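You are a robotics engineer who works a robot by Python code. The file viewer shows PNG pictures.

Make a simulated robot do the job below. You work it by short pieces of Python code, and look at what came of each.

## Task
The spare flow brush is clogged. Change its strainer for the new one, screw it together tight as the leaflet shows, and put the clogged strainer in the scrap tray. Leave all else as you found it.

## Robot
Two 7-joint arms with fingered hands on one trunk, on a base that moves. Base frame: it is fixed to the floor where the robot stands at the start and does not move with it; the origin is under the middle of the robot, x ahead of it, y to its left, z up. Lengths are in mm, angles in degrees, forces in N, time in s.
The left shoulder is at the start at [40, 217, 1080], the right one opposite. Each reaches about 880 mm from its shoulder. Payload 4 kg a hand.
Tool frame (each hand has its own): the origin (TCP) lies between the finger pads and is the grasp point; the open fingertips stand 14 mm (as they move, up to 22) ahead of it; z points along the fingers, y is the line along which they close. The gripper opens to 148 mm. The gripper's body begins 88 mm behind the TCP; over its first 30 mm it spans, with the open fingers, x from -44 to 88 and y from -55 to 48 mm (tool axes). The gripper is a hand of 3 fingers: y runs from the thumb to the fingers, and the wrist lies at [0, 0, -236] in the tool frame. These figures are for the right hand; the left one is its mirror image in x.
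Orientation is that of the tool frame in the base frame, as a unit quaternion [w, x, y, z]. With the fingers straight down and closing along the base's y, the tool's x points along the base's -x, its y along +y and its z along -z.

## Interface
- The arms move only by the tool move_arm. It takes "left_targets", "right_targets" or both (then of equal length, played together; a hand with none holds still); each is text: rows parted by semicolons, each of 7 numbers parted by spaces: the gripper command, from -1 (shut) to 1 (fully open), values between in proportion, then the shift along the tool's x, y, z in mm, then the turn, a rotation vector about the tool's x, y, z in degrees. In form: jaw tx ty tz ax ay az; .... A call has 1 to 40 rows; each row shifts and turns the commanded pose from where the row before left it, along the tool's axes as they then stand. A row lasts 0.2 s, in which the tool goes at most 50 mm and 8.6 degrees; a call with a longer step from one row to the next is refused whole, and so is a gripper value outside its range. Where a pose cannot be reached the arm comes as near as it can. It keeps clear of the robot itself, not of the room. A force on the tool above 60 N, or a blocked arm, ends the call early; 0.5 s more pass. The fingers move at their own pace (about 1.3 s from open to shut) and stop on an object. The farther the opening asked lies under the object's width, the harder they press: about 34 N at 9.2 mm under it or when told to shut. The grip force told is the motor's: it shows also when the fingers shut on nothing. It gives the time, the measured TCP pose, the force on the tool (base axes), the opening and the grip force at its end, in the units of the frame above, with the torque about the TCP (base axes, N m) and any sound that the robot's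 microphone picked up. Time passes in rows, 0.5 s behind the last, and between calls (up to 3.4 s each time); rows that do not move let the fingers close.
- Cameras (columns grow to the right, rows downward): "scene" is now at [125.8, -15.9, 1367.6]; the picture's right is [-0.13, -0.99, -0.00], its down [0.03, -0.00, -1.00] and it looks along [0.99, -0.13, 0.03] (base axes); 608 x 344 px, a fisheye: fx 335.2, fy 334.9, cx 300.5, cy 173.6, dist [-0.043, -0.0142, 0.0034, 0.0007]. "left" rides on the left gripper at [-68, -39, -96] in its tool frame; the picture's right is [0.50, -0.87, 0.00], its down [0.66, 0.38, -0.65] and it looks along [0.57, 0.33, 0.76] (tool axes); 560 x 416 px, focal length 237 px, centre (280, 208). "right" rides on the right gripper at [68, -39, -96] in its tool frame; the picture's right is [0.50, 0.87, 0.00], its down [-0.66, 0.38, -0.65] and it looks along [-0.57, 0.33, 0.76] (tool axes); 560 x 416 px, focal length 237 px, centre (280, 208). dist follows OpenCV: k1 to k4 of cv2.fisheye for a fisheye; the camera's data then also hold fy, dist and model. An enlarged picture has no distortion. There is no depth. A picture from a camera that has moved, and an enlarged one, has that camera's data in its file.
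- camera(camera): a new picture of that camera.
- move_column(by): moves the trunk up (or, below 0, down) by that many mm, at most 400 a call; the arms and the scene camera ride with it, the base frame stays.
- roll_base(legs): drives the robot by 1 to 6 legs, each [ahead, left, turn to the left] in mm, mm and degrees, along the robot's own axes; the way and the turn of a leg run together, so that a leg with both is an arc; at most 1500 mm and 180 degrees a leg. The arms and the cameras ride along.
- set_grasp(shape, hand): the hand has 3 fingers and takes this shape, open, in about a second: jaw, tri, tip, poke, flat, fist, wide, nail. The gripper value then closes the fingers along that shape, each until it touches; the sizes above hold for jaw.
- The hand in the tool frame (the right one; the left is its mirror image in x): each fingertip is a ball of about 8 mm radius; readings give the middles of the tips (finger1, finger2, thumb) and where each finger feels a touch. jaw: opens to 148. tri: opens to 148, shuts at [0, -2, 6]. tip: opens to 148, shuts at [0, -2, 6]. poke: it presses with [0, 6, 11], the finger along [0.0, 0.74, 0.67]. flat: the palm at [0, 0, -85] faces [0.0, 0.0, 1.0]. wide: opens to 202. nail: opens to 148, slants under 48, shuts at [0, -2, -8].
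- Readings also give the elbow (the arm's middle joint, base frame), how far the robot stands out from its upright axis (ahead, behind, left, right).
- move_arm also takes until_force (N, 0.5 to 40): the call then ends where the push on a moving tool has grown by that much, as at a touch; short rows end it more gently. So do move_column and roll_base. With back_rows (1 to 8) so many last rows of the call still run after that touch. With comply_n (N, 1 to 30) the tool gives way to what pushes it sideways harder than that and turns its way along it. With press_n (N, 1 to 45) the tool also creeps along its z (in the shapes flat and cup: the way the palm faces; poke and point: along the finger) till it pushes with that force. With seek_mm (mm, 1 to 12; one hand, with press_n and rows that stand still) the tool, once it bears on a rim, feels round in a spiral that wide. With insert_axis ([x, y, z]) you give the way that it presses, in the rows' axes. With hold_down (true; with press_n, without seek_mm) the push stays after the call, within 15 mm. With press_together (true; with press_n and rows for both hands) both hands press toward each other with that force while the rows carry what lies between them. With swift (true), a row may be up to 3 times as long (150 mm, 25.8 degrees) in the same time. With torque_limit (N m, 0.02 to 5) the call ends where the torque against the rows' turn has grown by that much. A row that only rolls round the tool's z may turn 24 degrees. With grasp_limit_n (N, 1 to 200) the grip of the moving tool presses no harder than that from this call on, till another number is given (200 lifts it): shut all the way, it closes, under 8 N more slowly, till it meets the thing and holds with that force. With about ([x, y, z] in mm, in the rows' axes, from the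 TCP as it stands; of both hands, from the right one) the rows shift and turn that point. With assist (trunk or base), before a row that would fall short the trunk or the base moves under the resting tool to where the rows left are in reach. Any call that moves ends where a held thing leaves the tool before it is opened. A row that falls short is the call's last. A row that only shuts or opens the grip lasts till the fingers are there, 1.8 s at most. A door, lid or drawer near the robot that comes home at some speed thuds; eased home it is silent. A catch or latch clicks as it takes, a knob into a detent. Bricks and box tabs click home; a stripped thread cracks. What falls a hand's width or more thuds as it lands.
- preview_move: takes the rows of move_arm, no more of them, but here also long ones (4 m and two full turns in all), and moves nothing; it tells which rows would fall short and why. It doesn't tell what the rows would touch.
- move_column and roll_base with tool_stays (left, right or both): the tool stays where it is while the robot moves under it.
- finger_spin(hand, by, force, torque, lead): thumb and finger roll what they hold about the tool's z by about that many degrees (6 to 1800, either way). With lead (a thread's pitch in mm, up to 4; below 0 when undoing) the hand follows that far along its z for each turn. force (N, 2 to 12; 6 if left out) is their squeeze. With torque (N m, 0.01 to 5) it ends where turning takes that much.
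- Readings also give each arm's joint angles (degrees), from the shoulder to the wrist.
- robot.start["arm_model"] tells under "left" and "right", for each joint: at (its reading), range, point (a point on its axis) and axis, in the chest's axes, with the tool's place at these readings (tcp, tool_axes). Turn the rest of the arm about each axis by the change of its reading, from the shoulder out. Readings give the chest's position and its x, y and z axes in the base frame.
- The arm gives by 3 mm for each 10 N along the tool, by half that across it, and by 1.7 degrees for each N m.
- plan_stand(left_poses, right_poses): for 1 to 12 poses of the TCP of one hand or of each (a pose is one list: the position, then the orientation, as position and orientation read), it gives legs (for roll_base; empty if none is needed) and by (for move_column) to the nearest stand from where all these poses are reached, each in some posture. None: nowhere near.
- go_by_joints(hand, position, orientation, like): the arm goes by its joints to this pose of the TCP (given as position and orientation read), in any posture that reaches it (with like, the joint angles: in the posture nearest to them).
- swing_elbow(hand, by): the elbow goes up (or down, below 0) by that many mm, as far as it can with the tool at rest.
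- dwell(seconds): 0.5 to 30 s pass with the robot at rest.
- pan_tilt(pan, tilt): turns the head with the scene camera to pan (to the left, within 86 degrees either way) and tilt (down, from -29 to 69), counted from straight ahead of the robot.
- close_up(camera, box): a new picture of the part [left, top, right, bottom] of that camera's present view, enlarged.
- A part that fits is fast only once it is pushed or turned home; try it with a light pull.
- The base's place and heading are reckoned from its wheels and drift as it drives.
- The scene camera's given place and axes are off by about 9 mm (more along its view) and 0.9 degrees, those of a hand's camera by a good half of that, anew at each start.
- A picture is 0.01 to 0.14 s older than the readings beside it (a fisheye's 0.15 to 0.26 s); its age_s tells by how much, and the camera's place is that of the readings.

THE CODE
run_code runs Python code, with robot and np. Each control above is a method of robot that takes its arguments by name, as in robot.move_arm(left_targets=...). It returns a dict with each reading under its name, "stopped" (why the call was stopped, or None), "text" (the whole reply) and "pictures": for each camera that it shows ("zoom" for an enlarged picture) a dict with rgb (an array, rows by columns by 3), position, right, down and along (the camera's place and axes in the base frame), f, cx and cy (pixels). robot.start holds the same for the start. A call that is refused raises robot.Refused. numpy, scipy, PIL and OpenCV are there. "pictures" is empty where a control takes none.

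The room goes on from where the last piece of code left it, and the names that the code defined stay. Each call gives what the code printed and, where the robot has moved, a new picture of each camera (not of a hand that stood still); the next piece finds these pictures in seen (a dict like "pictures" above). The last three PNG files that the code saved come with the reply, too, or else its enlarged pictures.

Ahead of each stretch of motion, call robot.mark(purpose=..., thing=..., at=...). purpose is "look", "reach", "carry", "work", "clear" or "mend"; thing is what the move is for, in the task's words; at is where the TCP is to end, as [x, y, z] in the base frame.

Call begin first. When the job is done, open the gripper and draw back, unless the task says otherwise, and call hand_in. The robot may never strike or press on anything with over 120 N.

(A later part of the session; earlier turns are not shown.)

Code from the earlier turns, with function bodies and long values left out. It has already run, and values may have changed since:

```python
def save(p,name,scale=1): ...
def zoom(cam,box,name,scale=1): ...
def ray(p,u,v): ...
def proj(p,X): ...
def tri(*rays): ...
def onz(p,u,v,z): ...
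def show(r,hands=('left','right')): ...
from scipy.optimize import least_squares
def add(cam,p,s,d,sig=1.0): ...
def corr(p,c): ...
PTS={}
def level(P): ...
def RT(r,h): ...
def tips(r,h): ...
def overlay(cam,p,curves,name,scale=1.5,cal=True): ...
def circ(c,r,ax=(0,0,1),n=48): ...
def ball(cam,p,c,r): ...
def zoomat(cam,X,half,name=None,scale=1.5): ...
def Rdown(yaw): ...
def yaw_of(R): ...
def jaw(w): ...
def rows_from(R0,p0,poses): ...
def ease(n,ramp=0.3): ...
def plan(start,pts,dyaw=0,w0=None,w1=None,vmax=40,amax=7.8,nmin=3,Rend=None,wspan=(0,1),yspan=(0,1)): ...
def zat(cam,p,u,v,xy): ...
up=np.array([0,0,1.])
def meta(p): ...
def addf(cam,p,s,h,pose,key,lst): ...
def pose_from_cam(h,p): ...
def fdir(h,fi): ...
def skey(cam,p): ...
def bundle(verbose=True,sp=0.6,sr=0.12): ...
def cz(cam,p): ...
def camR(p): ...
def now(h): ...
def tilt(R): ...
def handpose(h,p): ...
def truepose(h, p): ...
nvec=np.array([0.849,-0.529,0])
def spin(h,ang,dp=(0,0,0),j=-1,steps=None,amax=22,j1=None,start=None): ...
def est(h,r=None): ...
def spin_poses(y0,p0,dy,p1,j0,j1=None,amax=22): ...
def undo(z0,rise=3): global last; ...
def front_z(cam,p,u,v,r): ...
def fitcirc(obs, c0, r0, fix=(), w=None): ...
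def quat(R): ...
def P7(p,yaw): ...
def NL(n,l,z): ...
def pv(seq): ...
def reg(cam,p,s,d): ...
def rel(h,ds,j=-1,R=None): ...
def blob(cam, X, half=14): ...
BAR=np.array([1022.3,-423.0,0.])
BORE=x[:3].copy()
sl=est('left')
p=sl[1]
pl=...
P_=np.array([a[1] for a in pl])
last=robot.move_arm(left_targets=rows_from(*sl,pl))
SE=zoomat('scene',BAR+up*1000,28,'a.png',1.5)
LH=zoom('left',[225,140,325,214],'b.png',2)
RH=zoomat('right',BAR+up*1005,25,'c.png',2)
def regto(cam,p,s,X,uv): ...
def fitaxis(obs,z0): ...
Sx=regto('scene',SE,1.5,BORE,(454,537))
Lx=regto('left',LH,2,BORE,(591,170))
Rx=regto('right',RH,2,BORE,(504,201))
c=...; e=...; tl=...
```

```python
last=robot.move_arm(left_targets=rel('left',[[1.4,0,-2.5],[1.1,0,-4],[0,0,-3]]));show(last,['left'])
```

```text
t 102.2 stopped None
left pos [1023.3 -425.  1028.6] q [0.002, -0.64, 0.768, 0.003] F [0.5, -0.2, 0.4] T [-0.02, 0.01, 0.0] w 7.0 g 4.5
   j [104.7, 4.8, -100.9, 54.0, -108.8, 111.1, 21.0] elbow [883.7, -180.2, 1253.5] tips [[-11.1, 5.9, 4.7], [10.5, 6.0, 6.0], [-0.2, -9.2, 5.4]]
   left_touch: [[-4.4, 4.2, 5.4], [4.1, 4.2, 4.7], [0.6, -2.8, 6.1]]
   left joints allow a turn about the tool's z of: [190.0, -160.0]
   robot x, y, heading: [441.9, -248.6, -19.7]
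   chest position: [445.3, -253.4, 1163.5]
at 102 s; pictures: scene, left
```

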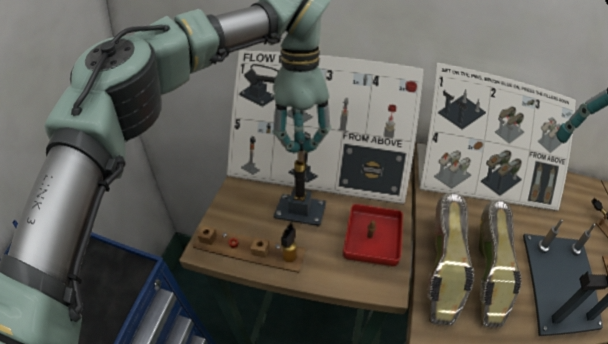

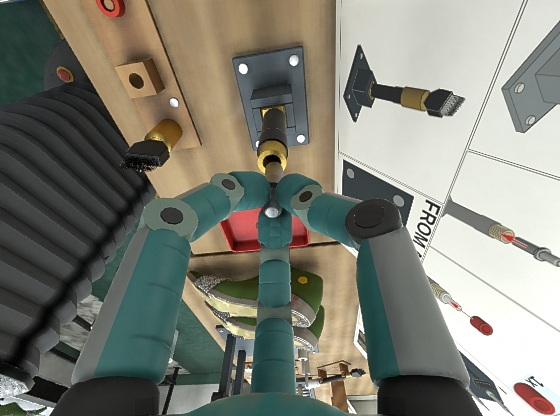

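```python
print(est('left')[1])
SE=zoomat('scene',BAR+up*1000,28,'a.png',1.5)
LH=zoom('left',[225,140,325,214],'b.png',2)
RH=zoomat('right',BAR+up*1005,25,'c.png',2)
```

```text
[1022.61 -425.05 1028.14]
at 102 s; pictures: a.png, b.png, c.png
```

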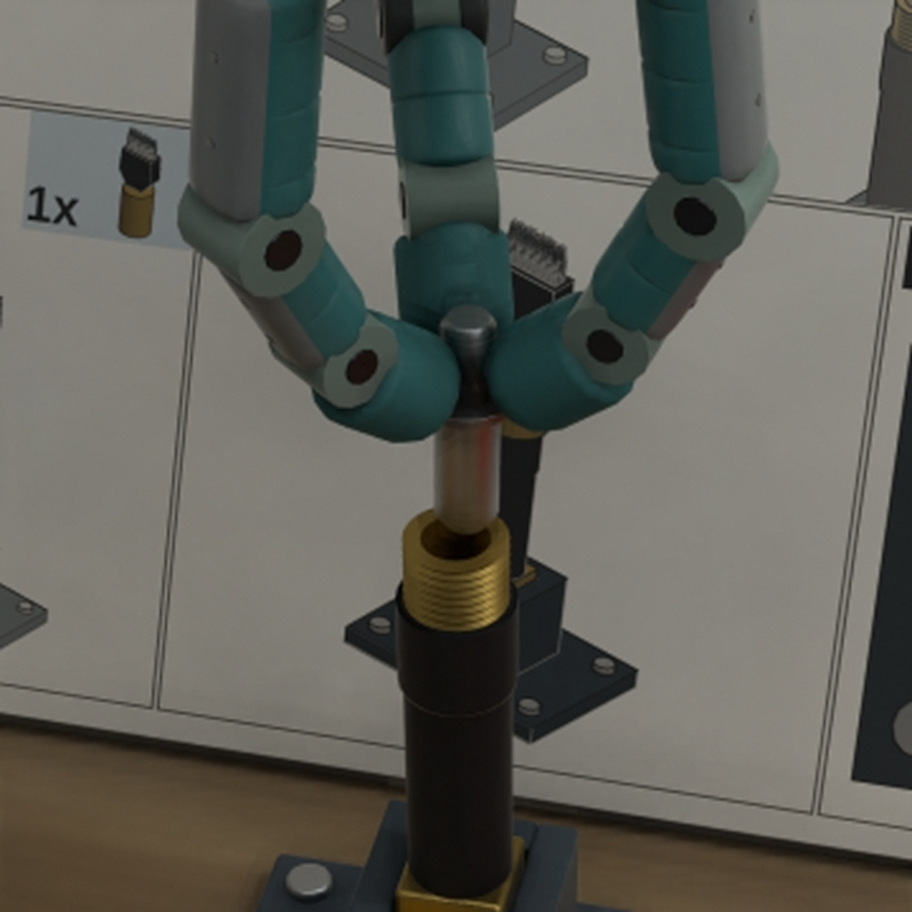

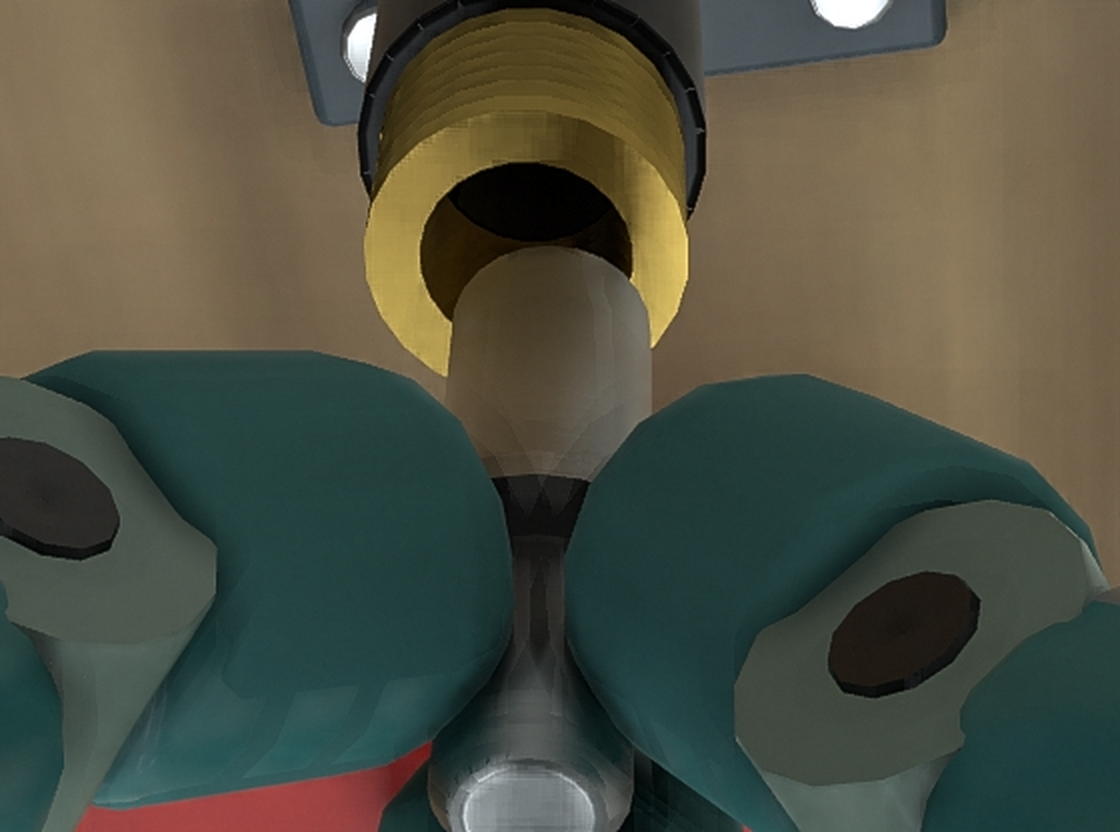

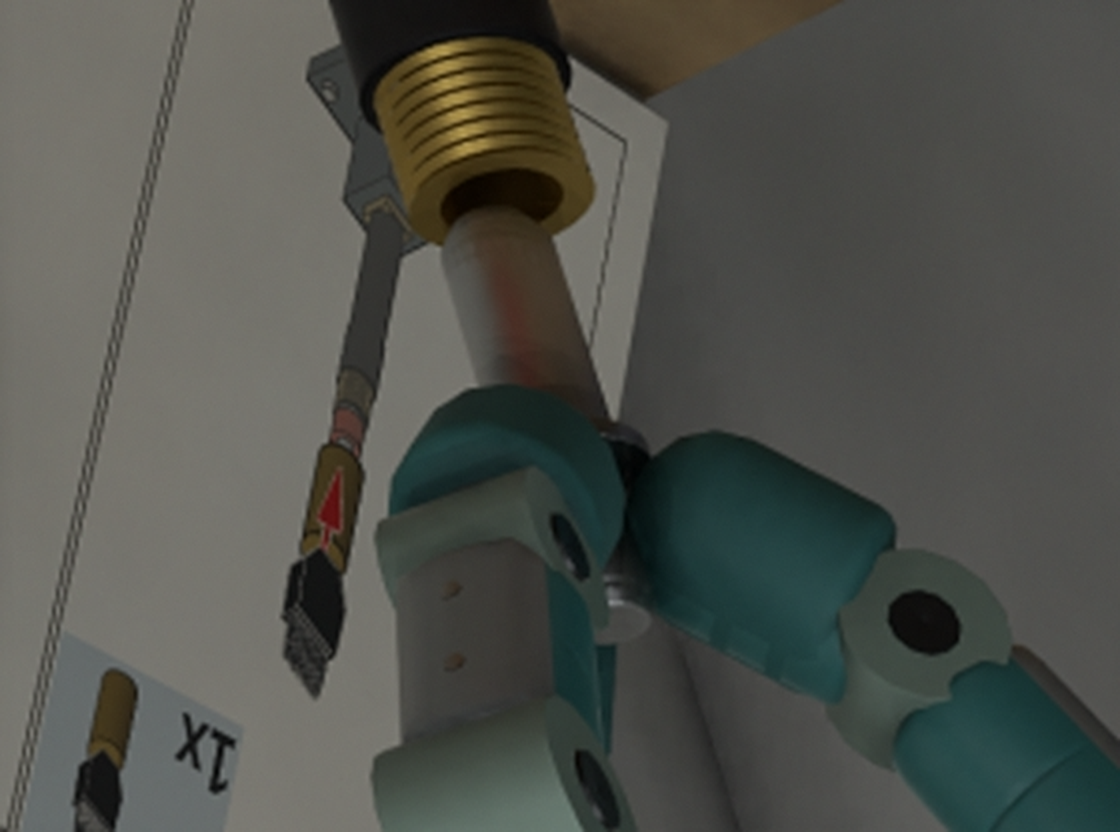

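```python
Sx=regto('scene',SE,1.5,BORE,(455.5,537));Lx=regto('left',LH,2,BORE,(526.5,253));Rx=regto('right',RH,2,BORE,(502,201))
c,tl,e=fitaxis([('scene',Sx,1.5,[(467.5,322),(466.5,510)]),('left',Lx,2,[(551.5,330),(531.5,790)]),('right',Rx,2,[(496,248),(538,378)])],983)
print('tip xy',c,'offset to bore',BORE[:2]-c,'tilt',tl,e)
print('tip z',zat('scene',Sx,466/1.5,535/1.5,c-4*np.array([0.96,-0.27])))
```

```text
scene shift [-0.97 -3.46]
left shift [ -3.9  -13.56]
right shift [ -3.   -11.94]
tip xy [1021.53 -424.79] offset to bore [-0.28  2.22] tilt [-0.69 -0.46] [ 0.01 -0.    0.   -0.02  0.05 -0.08]
tip z [1017.77 -423.47  984.48]
at 102 s; pictures: none, as the robot has not moved
```

```python
t0=est('left')[1]
last=robot.move_arm(left_targets=rel('left',[[-0.3,1.9,-0.5],-up*1.5,-up*2.5,-up*3,-up*4,-up*4.5,-up*4.5,-up*4,-up*3,-up*2]),until_force=2);show(last,['left'])
print(est('left')[1]-t0)
```

```text
t 104.6 stopped None
left pos [1023.1 -422.1  999.2] q [0.002, -0.64, 0.768, 0.003] F [0.2, 0.7, 0.3] T [0.0, 0.02, 0.03] w 7.6 g 3.9
   j [101.9, 6.0, -100.6, 56.7, -109.7, 108.0, 24.1] elbow [892.9, -167.7, 1234.3] tips [[-11.1, 5.9, 4.7], [10.4, 6.2, 4.9], [-0.2, -9.2, 5.4]]
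   left_touch: [[-3.8, 3.0, 4.7], [3.9, 4.5, 5.3], [0.7, -2.4, 6.1]]
   left joints allow a turn about the tool's z of: [190.0, -170.0]
   robot x, y, heading: [441.9, -248.6, -19.7]
   chest position: [445.4, -253.4, 1163.5]
[  0.36   2.72 -29.35]
at 105 s; pictures: scene, left
```

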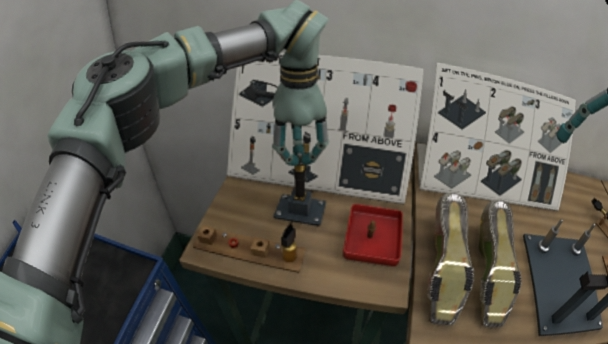

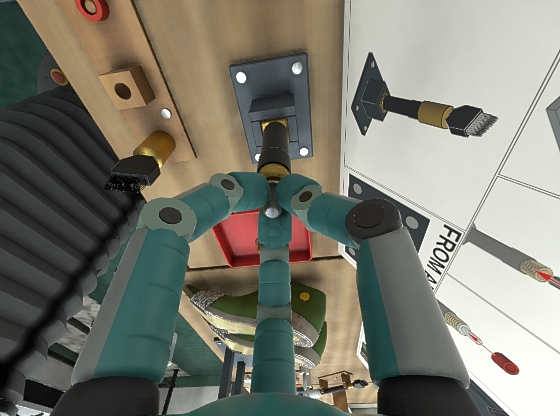

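```python
print(est('left')[1])
SE=zoomat('scene',BAR+up*1000,28,'a.png',1.5)
LH=zoom('left',[225,150,325,224],'b.png',2)
RH=zoomat('right',BAR+up*1005,25,'c.png',2)
```

```text
[1022.97 -422.33  998.79]
at 105 s; pictures: a.png, b.png, c.png
```

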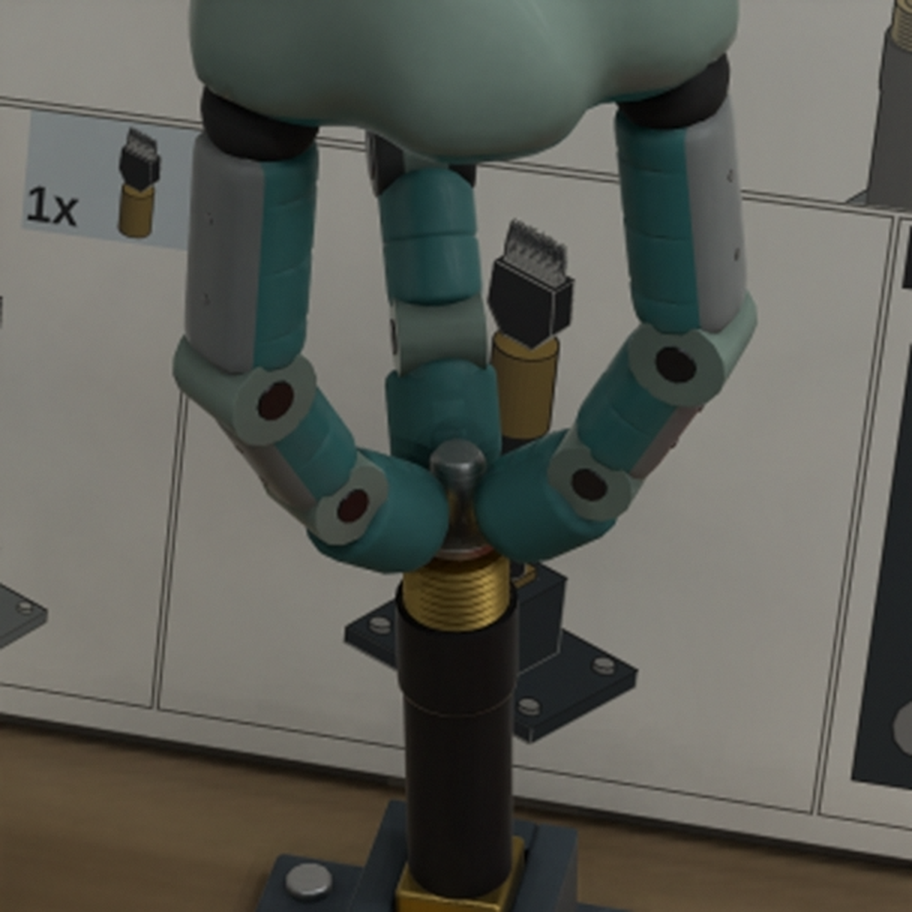

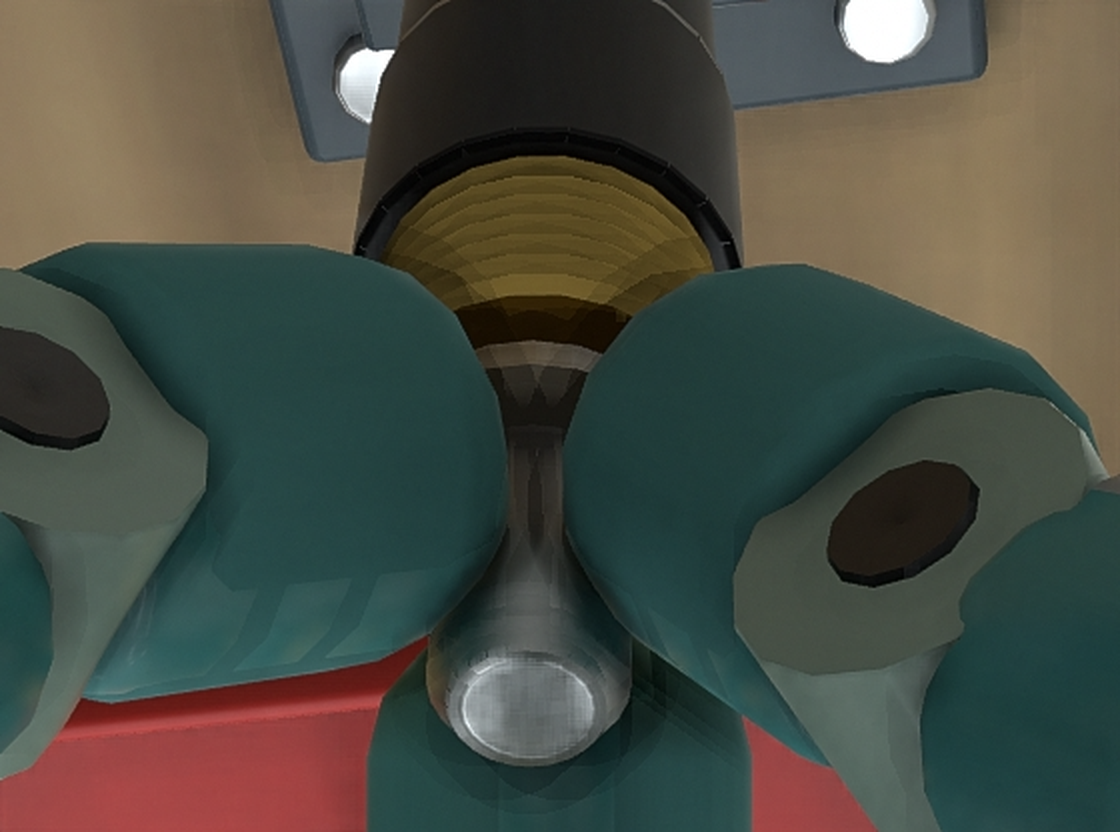

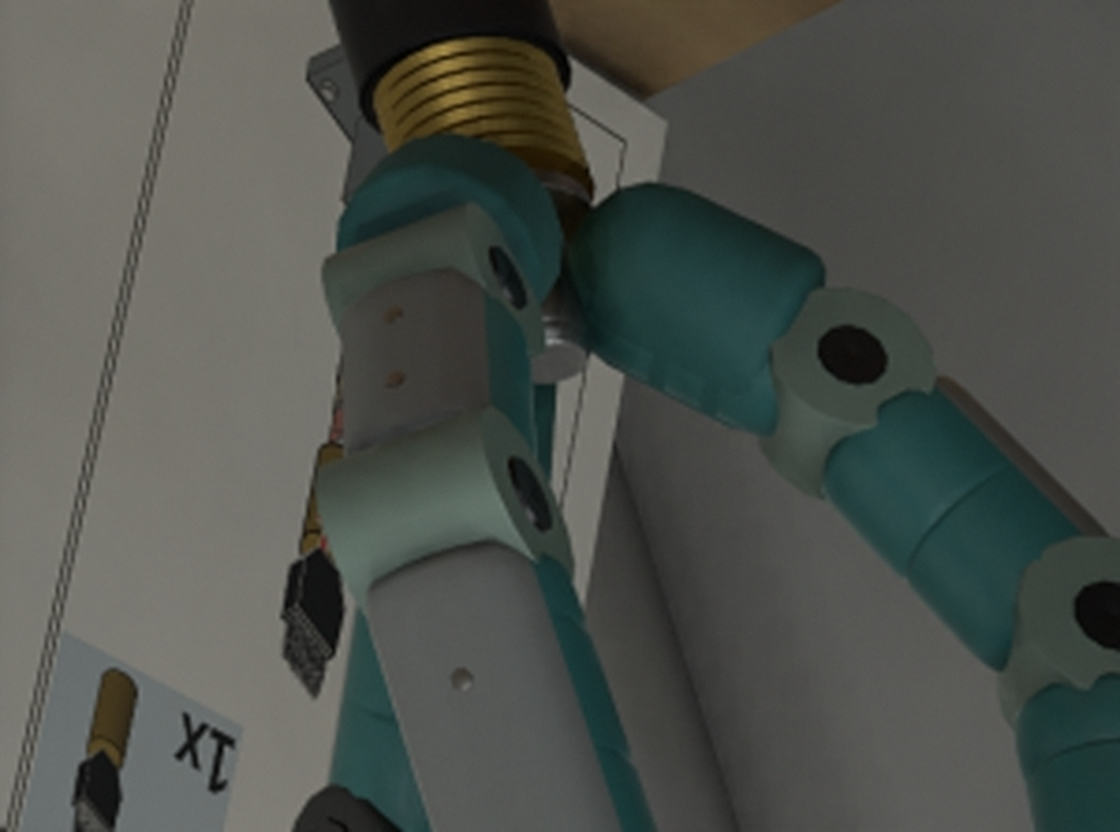

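```python
last=robot.move_arm(left_targets=rel('left',[-up*1.0,[0,0,0]],j=[-1,jaw(28)]))
robot.mark(purpose="reach", thing="the red ring", at=[970.5,-268.8,871])
sl=est('left');p=sl[1]
RG=np.array([970.6,-268.7,0])
pl=plan(sl,[p+up*16,p+up*30-nvec*6,[1003,-365,1026],[978,-292,975],RG+up*925,RG+up*886],dyaw=58-yaw_of(sl[0]),w0=28,w1=26,vmax=34,yspan=(0.15,0.8))
print(len(pl),np.round([a[1] for a in pl[:4]]))
last=robot.move_arm(left_targets=rows_from(*sl,pl));show(last,['left'])
```

```text
12 [[1024. -423. 1006.]
 [1021. -421. 1025.]
 [1013. -404. 1027.]
 [1005. -372. 1026.]]
t 109.5 stopped None
left pos [ 968.3 -267.7  885.1] q [-0.001, -0.486, 0.874, 0.0] F [0.1, 0.5, -0.4] T [0.0, 0.0, 0.0] w 26.5 g 0.1
   j [93.5, 34.0, -103.1, 100.3, -117.3, 93.7, 25.5] elbow [912.3, 4.5, 1176.9] tips [[-18.3, 9.9, 5.5], [17.5, 10.9, 6.8], [-0.6, -20.9, 5.7]]
   left joints allow a turn about the tool's z of: [200.0, -170.0]
   robot x, y, heading: [441.9, -248.6, -19.7]
   chest position: [445.1, -251.1, 1163.9]
at 110 s; pictures: scene, left
```

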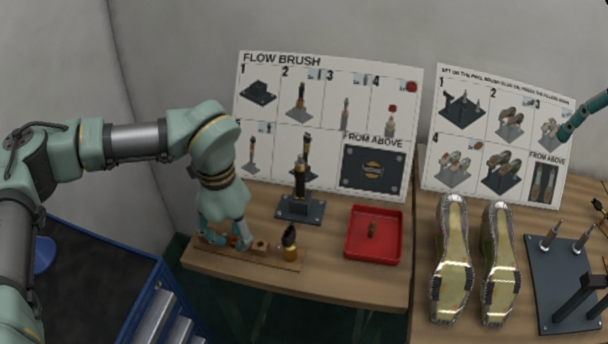

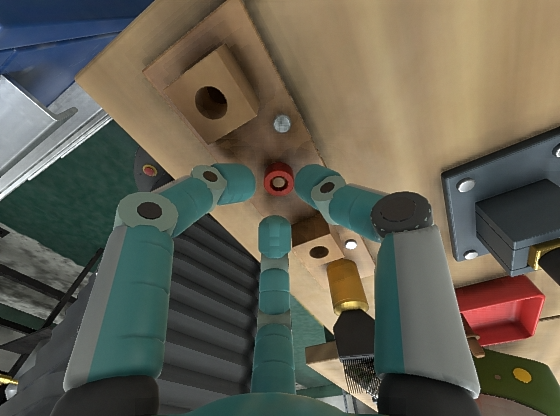

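```python
print(est('left')[1])
SN=zoomat('scene',BAR+up*985,22,'c.png',1.5)
SE=zoomat('scene',PTS['peg']+up*15,28,'a.png',1.5)
LH=zoom('left',[225,150,325,224],'b.png',2)
```

```text
[ 967.01 -268.09  884.64]
at 110 s; pictures: c.png, a.png, b.png
```

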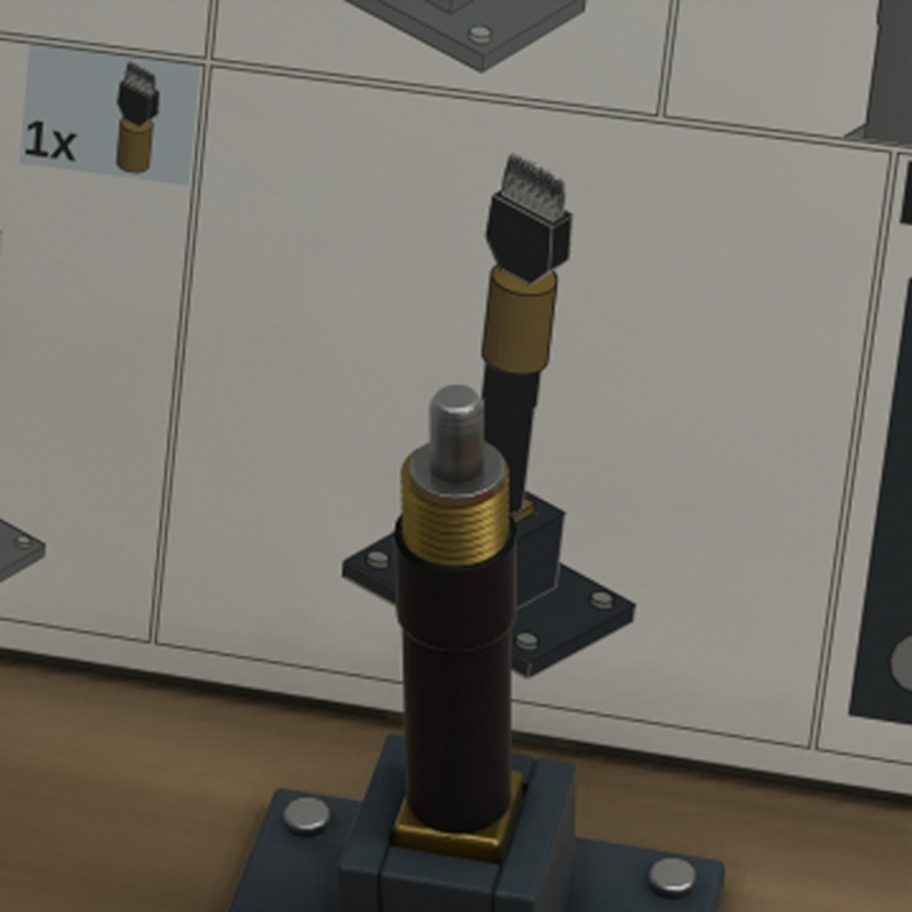

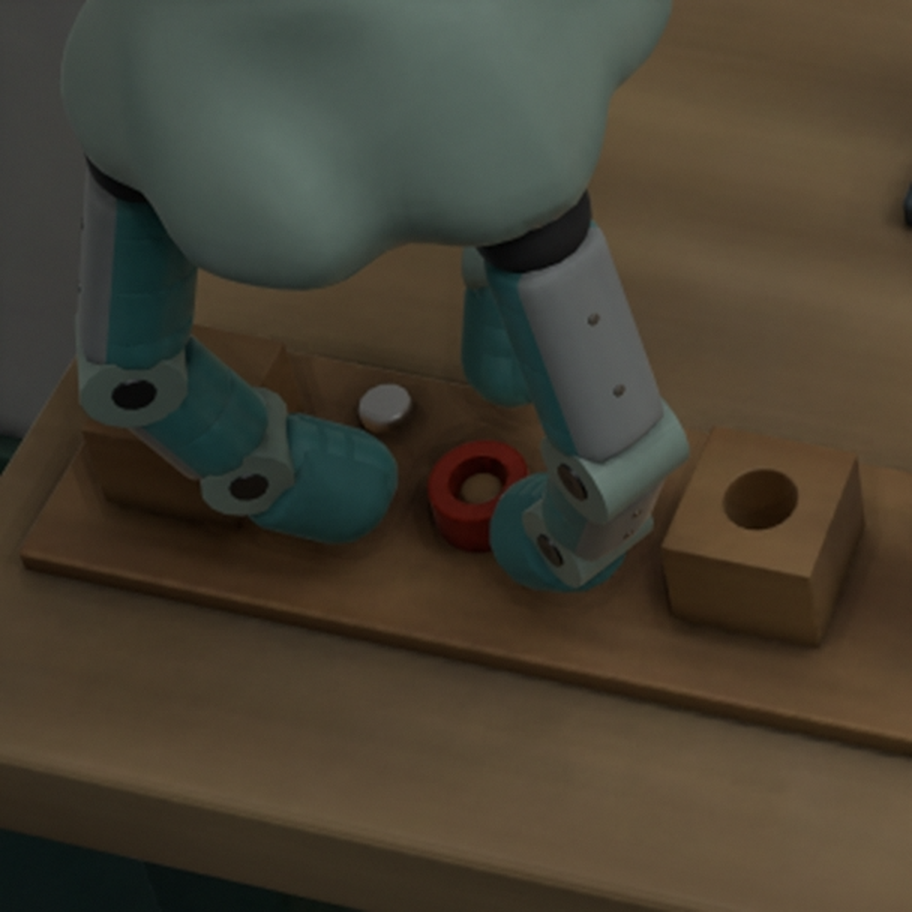

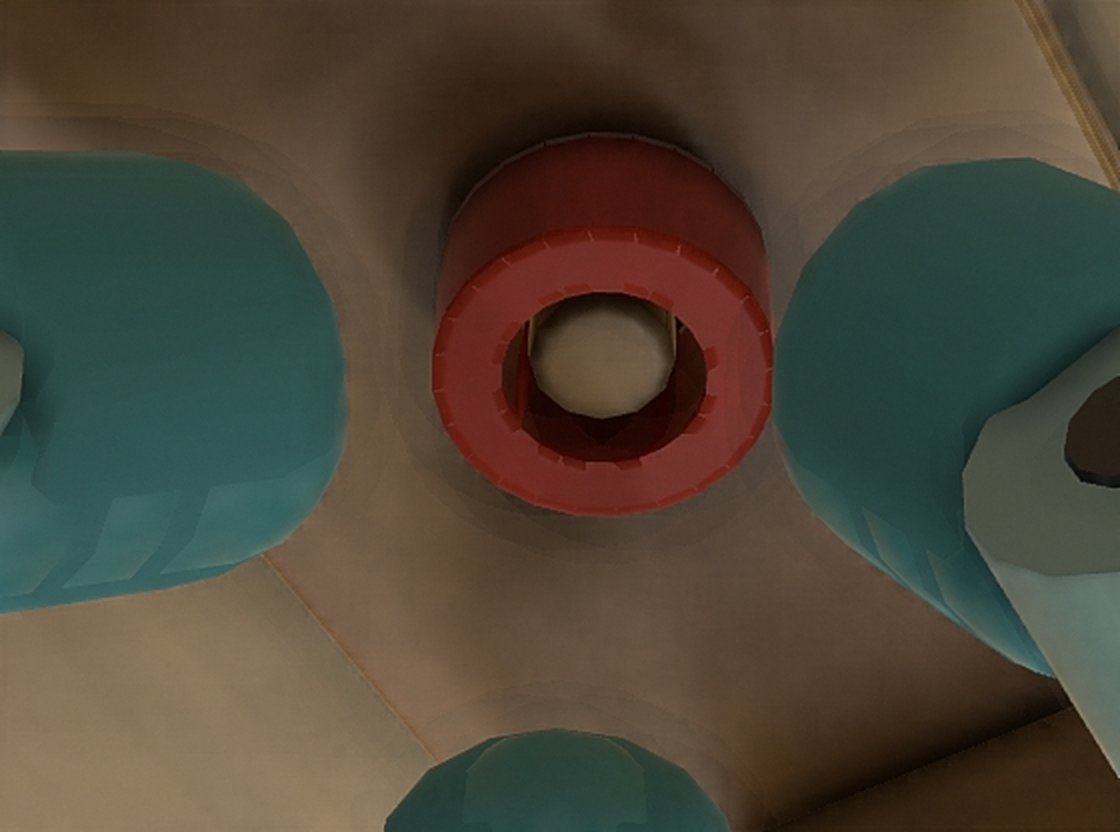

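```python
R,t=handpose('left',LH)
x,e=fitcirc([('left',LH,2,[(432,372),(774,370),(603,226),(603,516),(485,265),(722,268),(485,476),(722,474)])],RG+up*865.5,9,fix=(2,));print(x,e,x[:3]-t)
d=x[:3]-t;d[:2]*=0.7;d[2]=872.2-t[2]
s=np.diff(np.r_[0,ease(4)])
last=robot.move_arm(left_targets=rel('left',[np.r_[d[:2]*b,d[2]*a] for a,b in zip(s,(0.6,0.4,0,0))],j=jaw(26)),until_force=2);show(last,['left'])
```

```text
[ 970.57 -268.67  865.5     9.09] 0.13 [  4.41  -0.32 -18.83]
t 110.9 stopped None
left pos [ 972.  -268.2  873.3] q [-0.001, -0.486, 0.874, 0.0] F [0.3, 0.0, -0.6] T [0.01, 0.0, 0.0] w 26.5 g 0.0
   j [92.3, 33.6, -103.4, 98.8, -117.8, 92.6, 25.1] elbow [912.8, -0.9, 1169.2] tips [[-18.3, 9.9, 5.5], [17.5, 10.9, 6.8], [-0.6, -20.9, 5.7]]
   left joints allow a turn about the tool's z of: [200.0, -170.0]
   robot x, y, heading: [441.9, -248.6, -19.7]
   chest position: [445.1, -251.1, 1163.9]
at 111 s; pictures: scene, left
```

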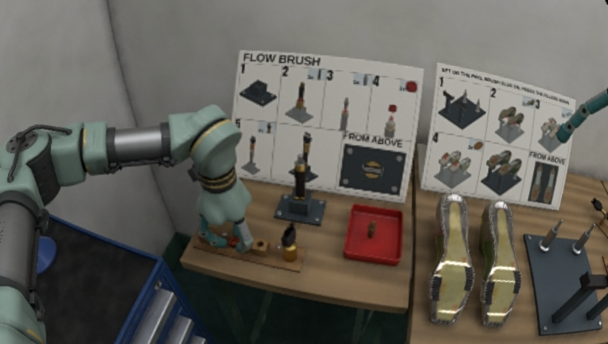

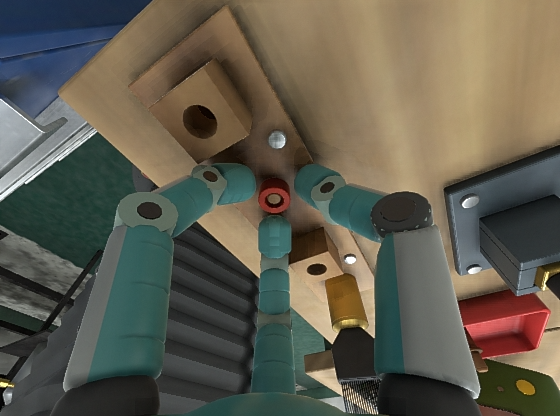

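```python
print(est('left')[1])
SE=zoomat('scene',PTS['peg']+up*15,28,'a.png',1.5)
LH=zoom('left',[225,150,325,224],'b.png',2)
R,t=handpose('left',LH)
overlay('left',LH,[circ(t+R@np.array([0,0,t[2]-865.5]),9.1)],'b.png',2)
```

```text
[ 972.04 -268.08  873.  ]
at 111 s; pictures: a.png, b.png
```

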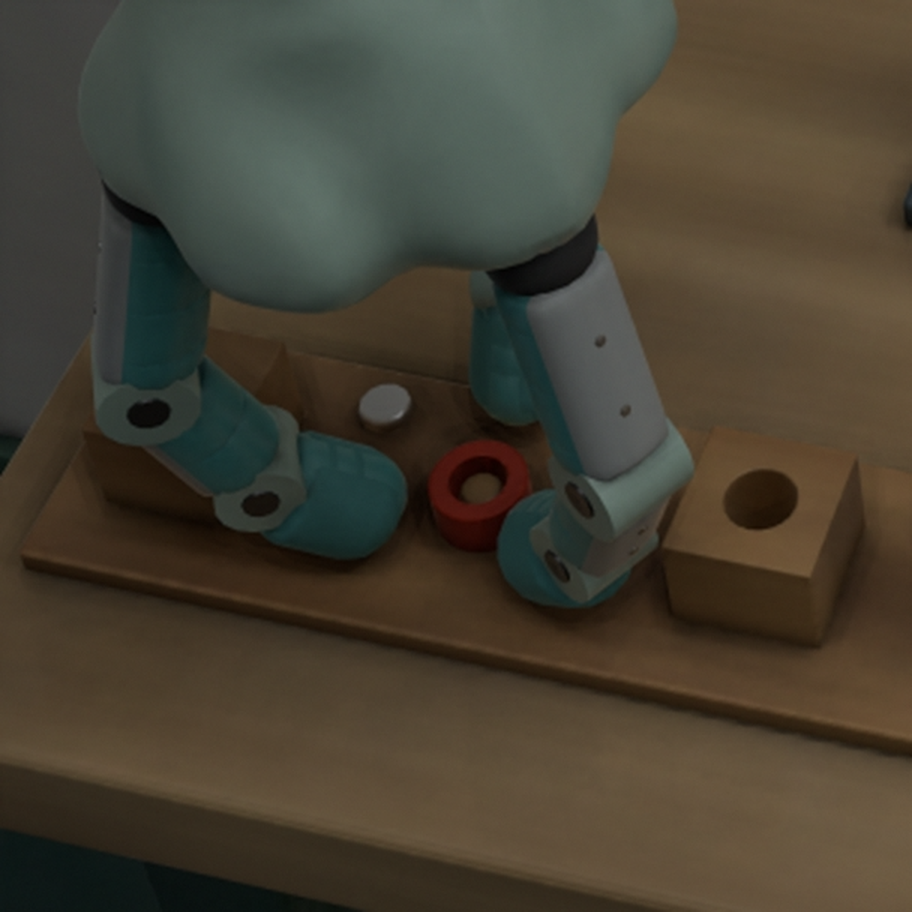

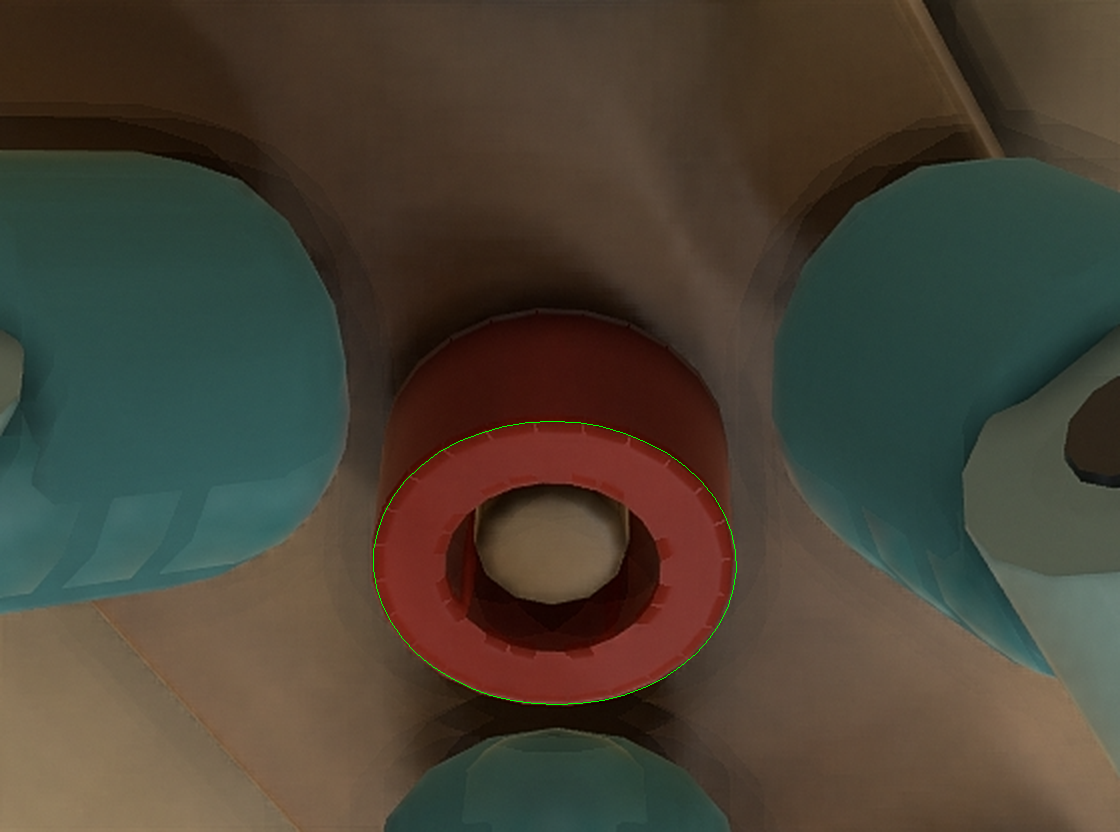

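```python
last=robot.move_arm(left_targets=rel('left',[-up*2.2,[0,0,0],[0,0,0],[0,0,0]],j=[jaw(23),-1,-1,-1]),grasp_limit_n=6);show(last,['left'])
```

```text
t 112.3 stopped None
left pos [ 971.5 -267.1  870.3] q [-0.001, -0.486, 0.874, 0.0] F [-0.5, -0.6, 0.5] T [-0.03, -0.01, 0.02] w 15.0 g 5.9
   j [92.1, 33.6, -103.5, 98.7, -117.9, 92.5, 25.1] elbow [912.8, 2.1, 1167.8] tips [[-13.0, 6.8, 5.1], [13.2, 7.8, 5.8], [-0.3, -13.9, 4.9]]
   left_mean force: [0.27, 0.13, 0.21]
   left_touch: [[-7.4, 5.9, 4.7], [8.6, 4.1, 5.7], [1.2, -7.5, 4.7]]
   right_mean force: [0.01, 0.04, -0.27]
   left joints allow a turn about the tool's z of: [200.0, -170.0]
   robot x, y, heading: [441.9, -248.6, -19.7]
   chest position: [445.1, -251.1, 1163.9]
at 112 s; pictures: scene, left
```

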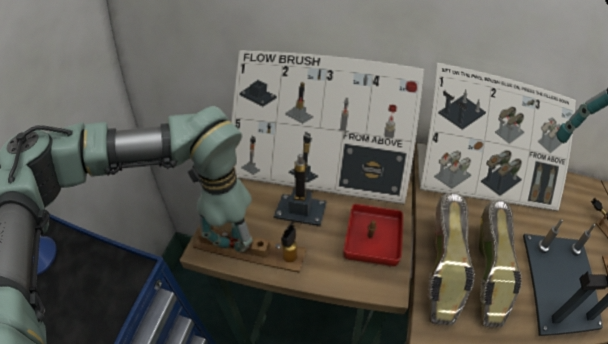

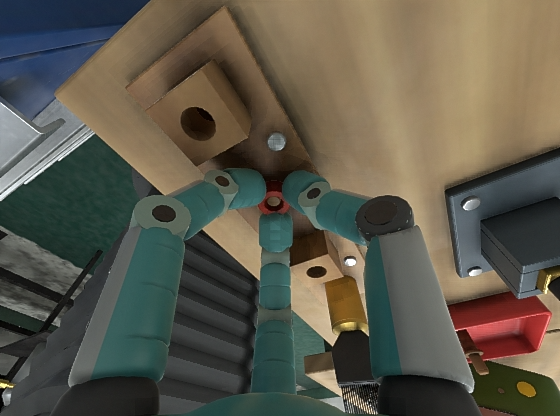

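```python
print(est('left')[1])
SE=zoomat('scene',PTS['peg']+up*15,28,'a.png',1.5)
LH=zoom('left',[225,150,325,224],'b.png',2)
```

```text
[ 971.95 -267.66  871.32]
at 112 s; pictures: a.png, b.png
```

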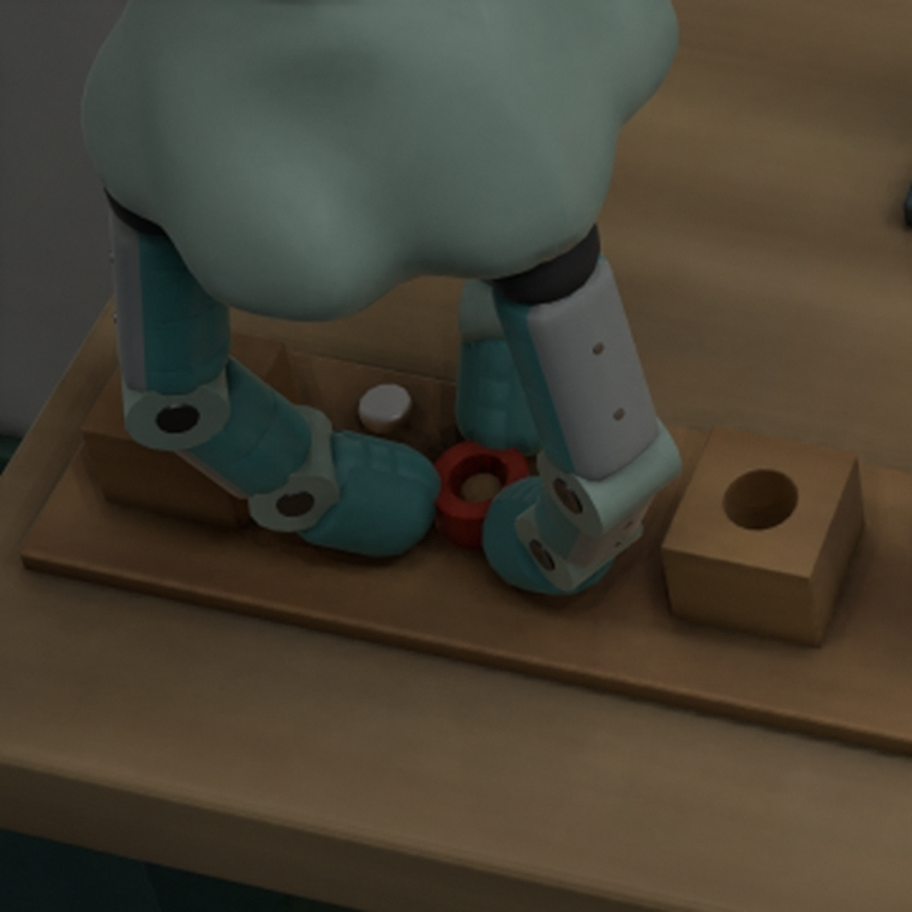

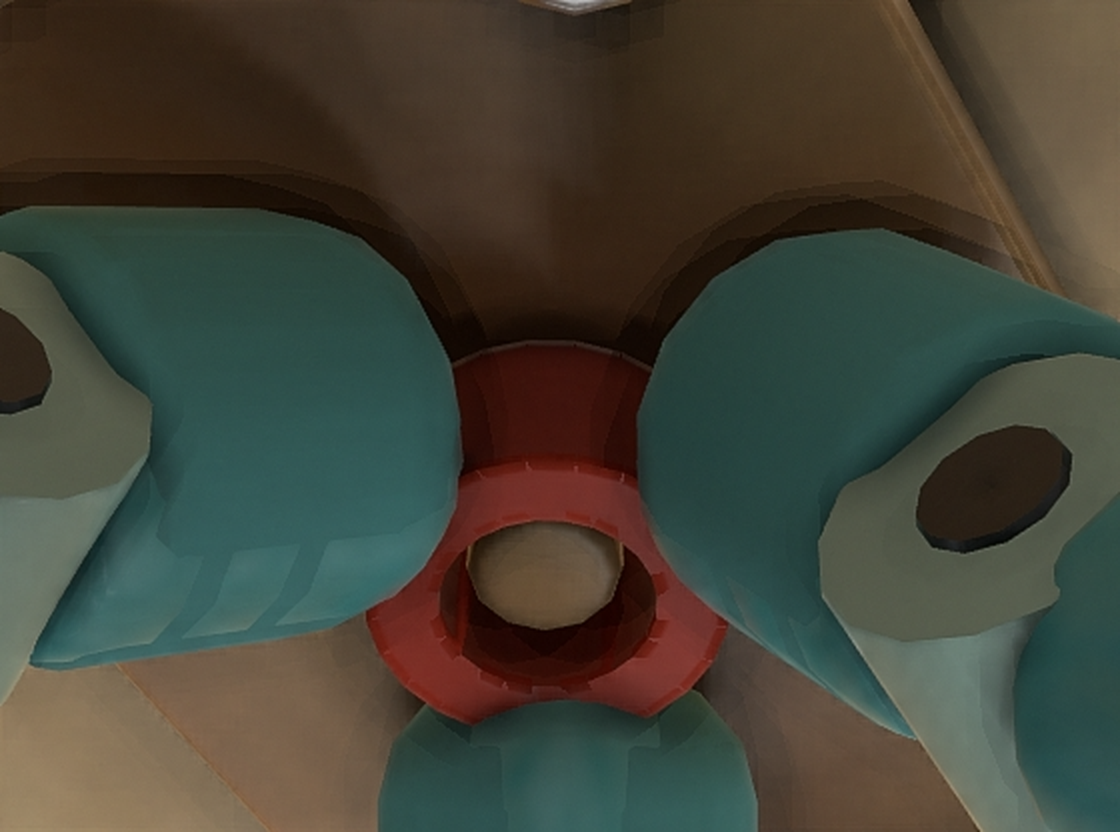

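```python
robot.mark(purpose="mend", thing="the grip on the red ring", at=[971.5,-268,869])
j=jaw(24)
last=robot.move_arm(left_targets='%.4f 0 0 0 0 0 0'%j)
last=robot.move_arm(left_targets='%.4f 0 0 1.5 0 0 0; %.4f 0 0 0 0 0 0; %.4f 0 0 0 0 0 0; %.4f 0 0 0 0 0 0'%(j,j,j,j),press_n=4);show(last,['left']);print(est('left')[1])
```

```text
t 114.6 stopped None
left pos [ 971.6 -267.4  870.1] q [-0.001, -0.486, 0.874, -0.001] F [-1.6, 0.7, 5.5] T [0.02, 0.0, -0.01] w 22.7 g 0.0
   j [92.0, 33.5, -103.4, 98.5, -117.9, 92.4, 25.1] elbow [912.8, 2.1, 1167.8] tips [[-17.2, 9.0, 5.9], [17.7, 9.8, 6.0], [-0.4, -18.5, 6.0]]
   left_mean force: [-0.3, 0.99, 5.62]
   left_touch: [[-15.7, 9.5, 15.3], [16.7, 7.6, 15.5], [0.3, -20.8, 15.2]]
   right_mean force: [-0.01, 0.33, 0.24]
   left joints allow a turn about the tool's z of: [200.0, -170.0]
   robot x, y, heading: [441.9, -248.6, -19.7]
   chest position: [443.5, -250.9, 1165.3]
[ 972.11 -267.91  871.16]
at 115 s; pictures: scene, left
```

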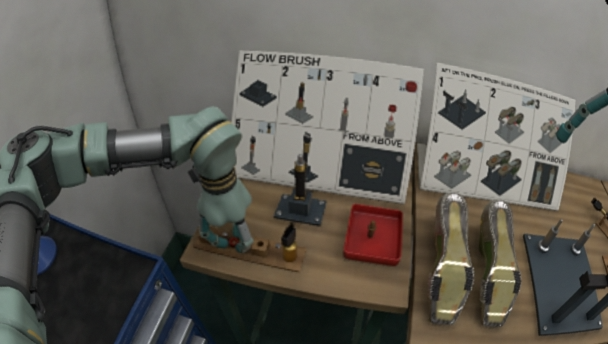

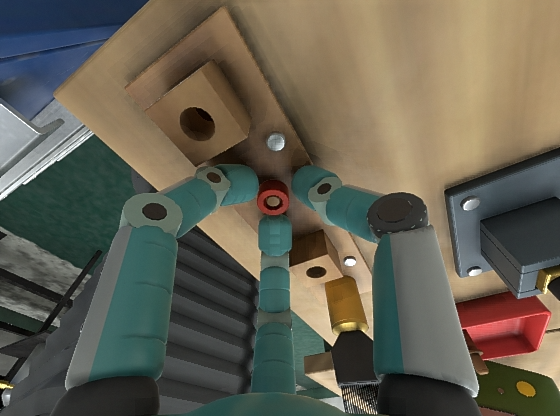

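```python
last=robot.move_arm(left_targets='-1 0 0 0 0 0 0; -1 0 0 0 0 0 0; -1 0 0 0 0 0 0',press_n=3,grasp_limit_n=6);show(last,['left']);print(est('left')[1])
LH=zoom('left',[225,150,325,224],'a.png',2)
robot.mark(purpose="carry", thing="the red ring, onto the new strainer", at=[1022,-422.6,998])
last=robot.move_arm(left_targets=rel('left',[up*2,up*2.5,up*1.5]));show(last,['left']);print(est('left')[1])
```

```text
t 115.8 stopped None
left pos [ 972.4 -269.5  871.5] q [-0.001, -0.486, 0.874, 0.0] F [0.1, -0.9, 1.7] T [-0.03, 0.05, 0.02] w 15.1 g 6.2
   j [92.0, 33.5, -103.5, 98.5, -117.9, 92.4, 25.1] elbow [912.8, 2.1, 1167.8] tips [[-13.0, 6.9, 4.4], [13.1, 8.3, 4.8], [0.4, -14.4, 5.0]]
   left_mean force: [-0.02, 0.22, 3.55]
   left_touch: [[-7.1, 5.2, 5.0], [9.0, 5.1, 6.7], [1.1, -8.8, 6.4]]
   right_mean force: [-0.04, 0.01, 0.05]
   left joints allow a turn about the tool's z of: [200.0, -170.0]
   robot x, y, heading: [441.9, -248.6, -19.7]
   chest position: [444.0, -251.1, 1165.2]
[ 972.65 -269.95  870.93]
t 116.8 stopped None
left pos [ 972.8 -267.6  875. ] q [-0.001, -0.486, 0.874, 0.0] F [0.6, 0.4, -0.1] T [-0.01, -0.01, 0.0] w 15.0 g 6.5
   j [92.5, 33.7, -103.4, 98.9, -117.7, 92.8, 25.0] elbow [911.9, -0.1, 1171.4] tips [[-13.3, 7.8, 5.0], [13.1, 8.3, 4.8], [0.4, -14.4, 5.0]]
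   left_touch: [[-6.4, 5.8, 4.6], [7.9, 5.1, 4.7], [0.5, -8.1, 5.0]]
   left joints allow a turn about the tool's z of: [200.0, -170.0]
   robot x, y, heading: [441.9, -248.6, -19.7]
   chest position: [444.9, -251.1, 1163.5]
[ 972.07 -268.14  875.54]
at 117 s; pictures: scene, left, a.png
```

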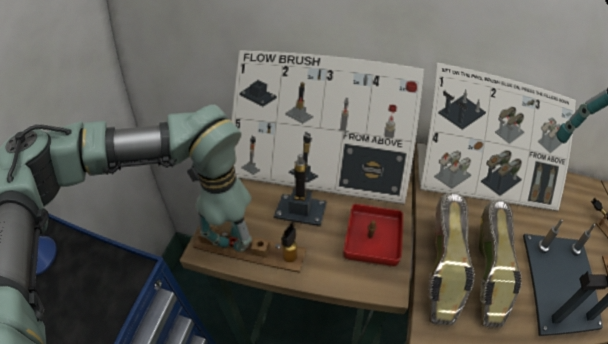

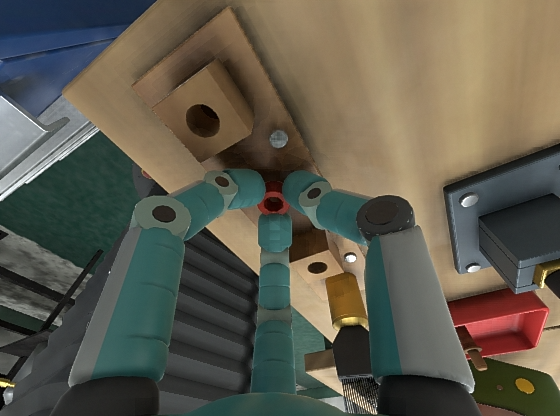

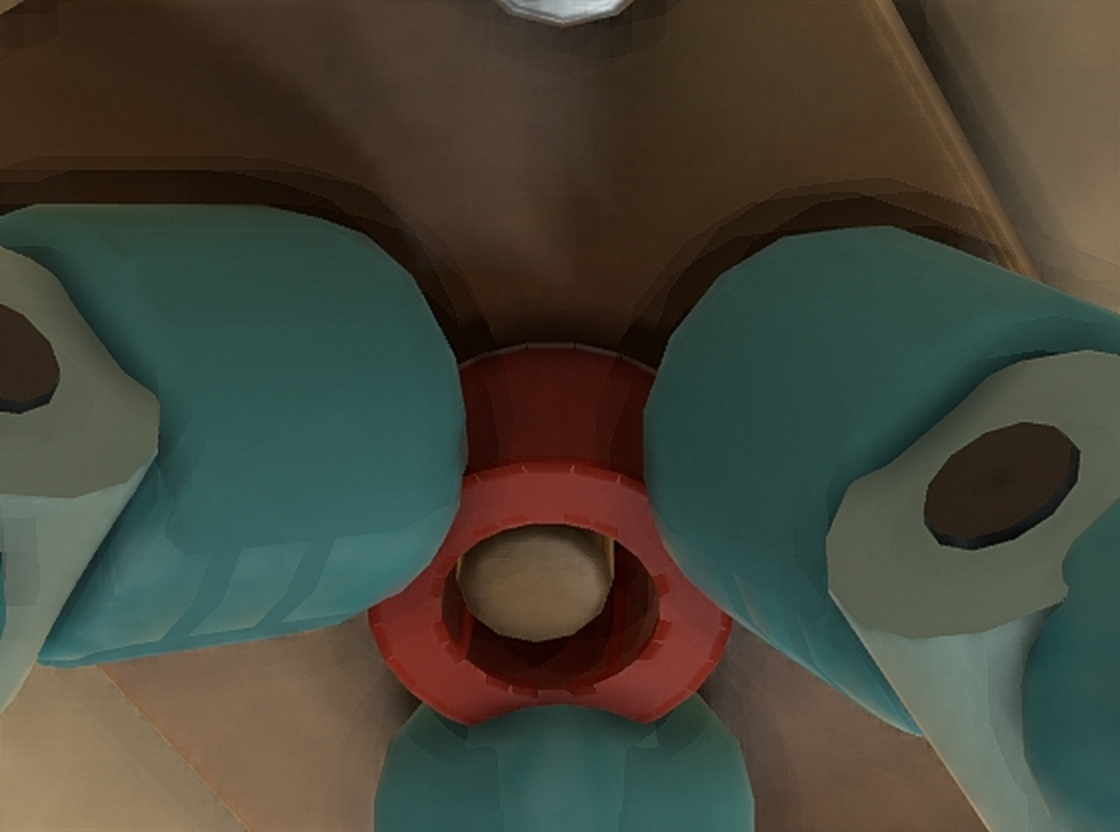

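```python
LH=zoom('left',[225,150,325,224],'b.png',2)
SE=zoomat('scene',PTS['peg']+up*15,28,'c.png',1.5)
```

```text
at 117 s; pictures: b.png, c.png
```

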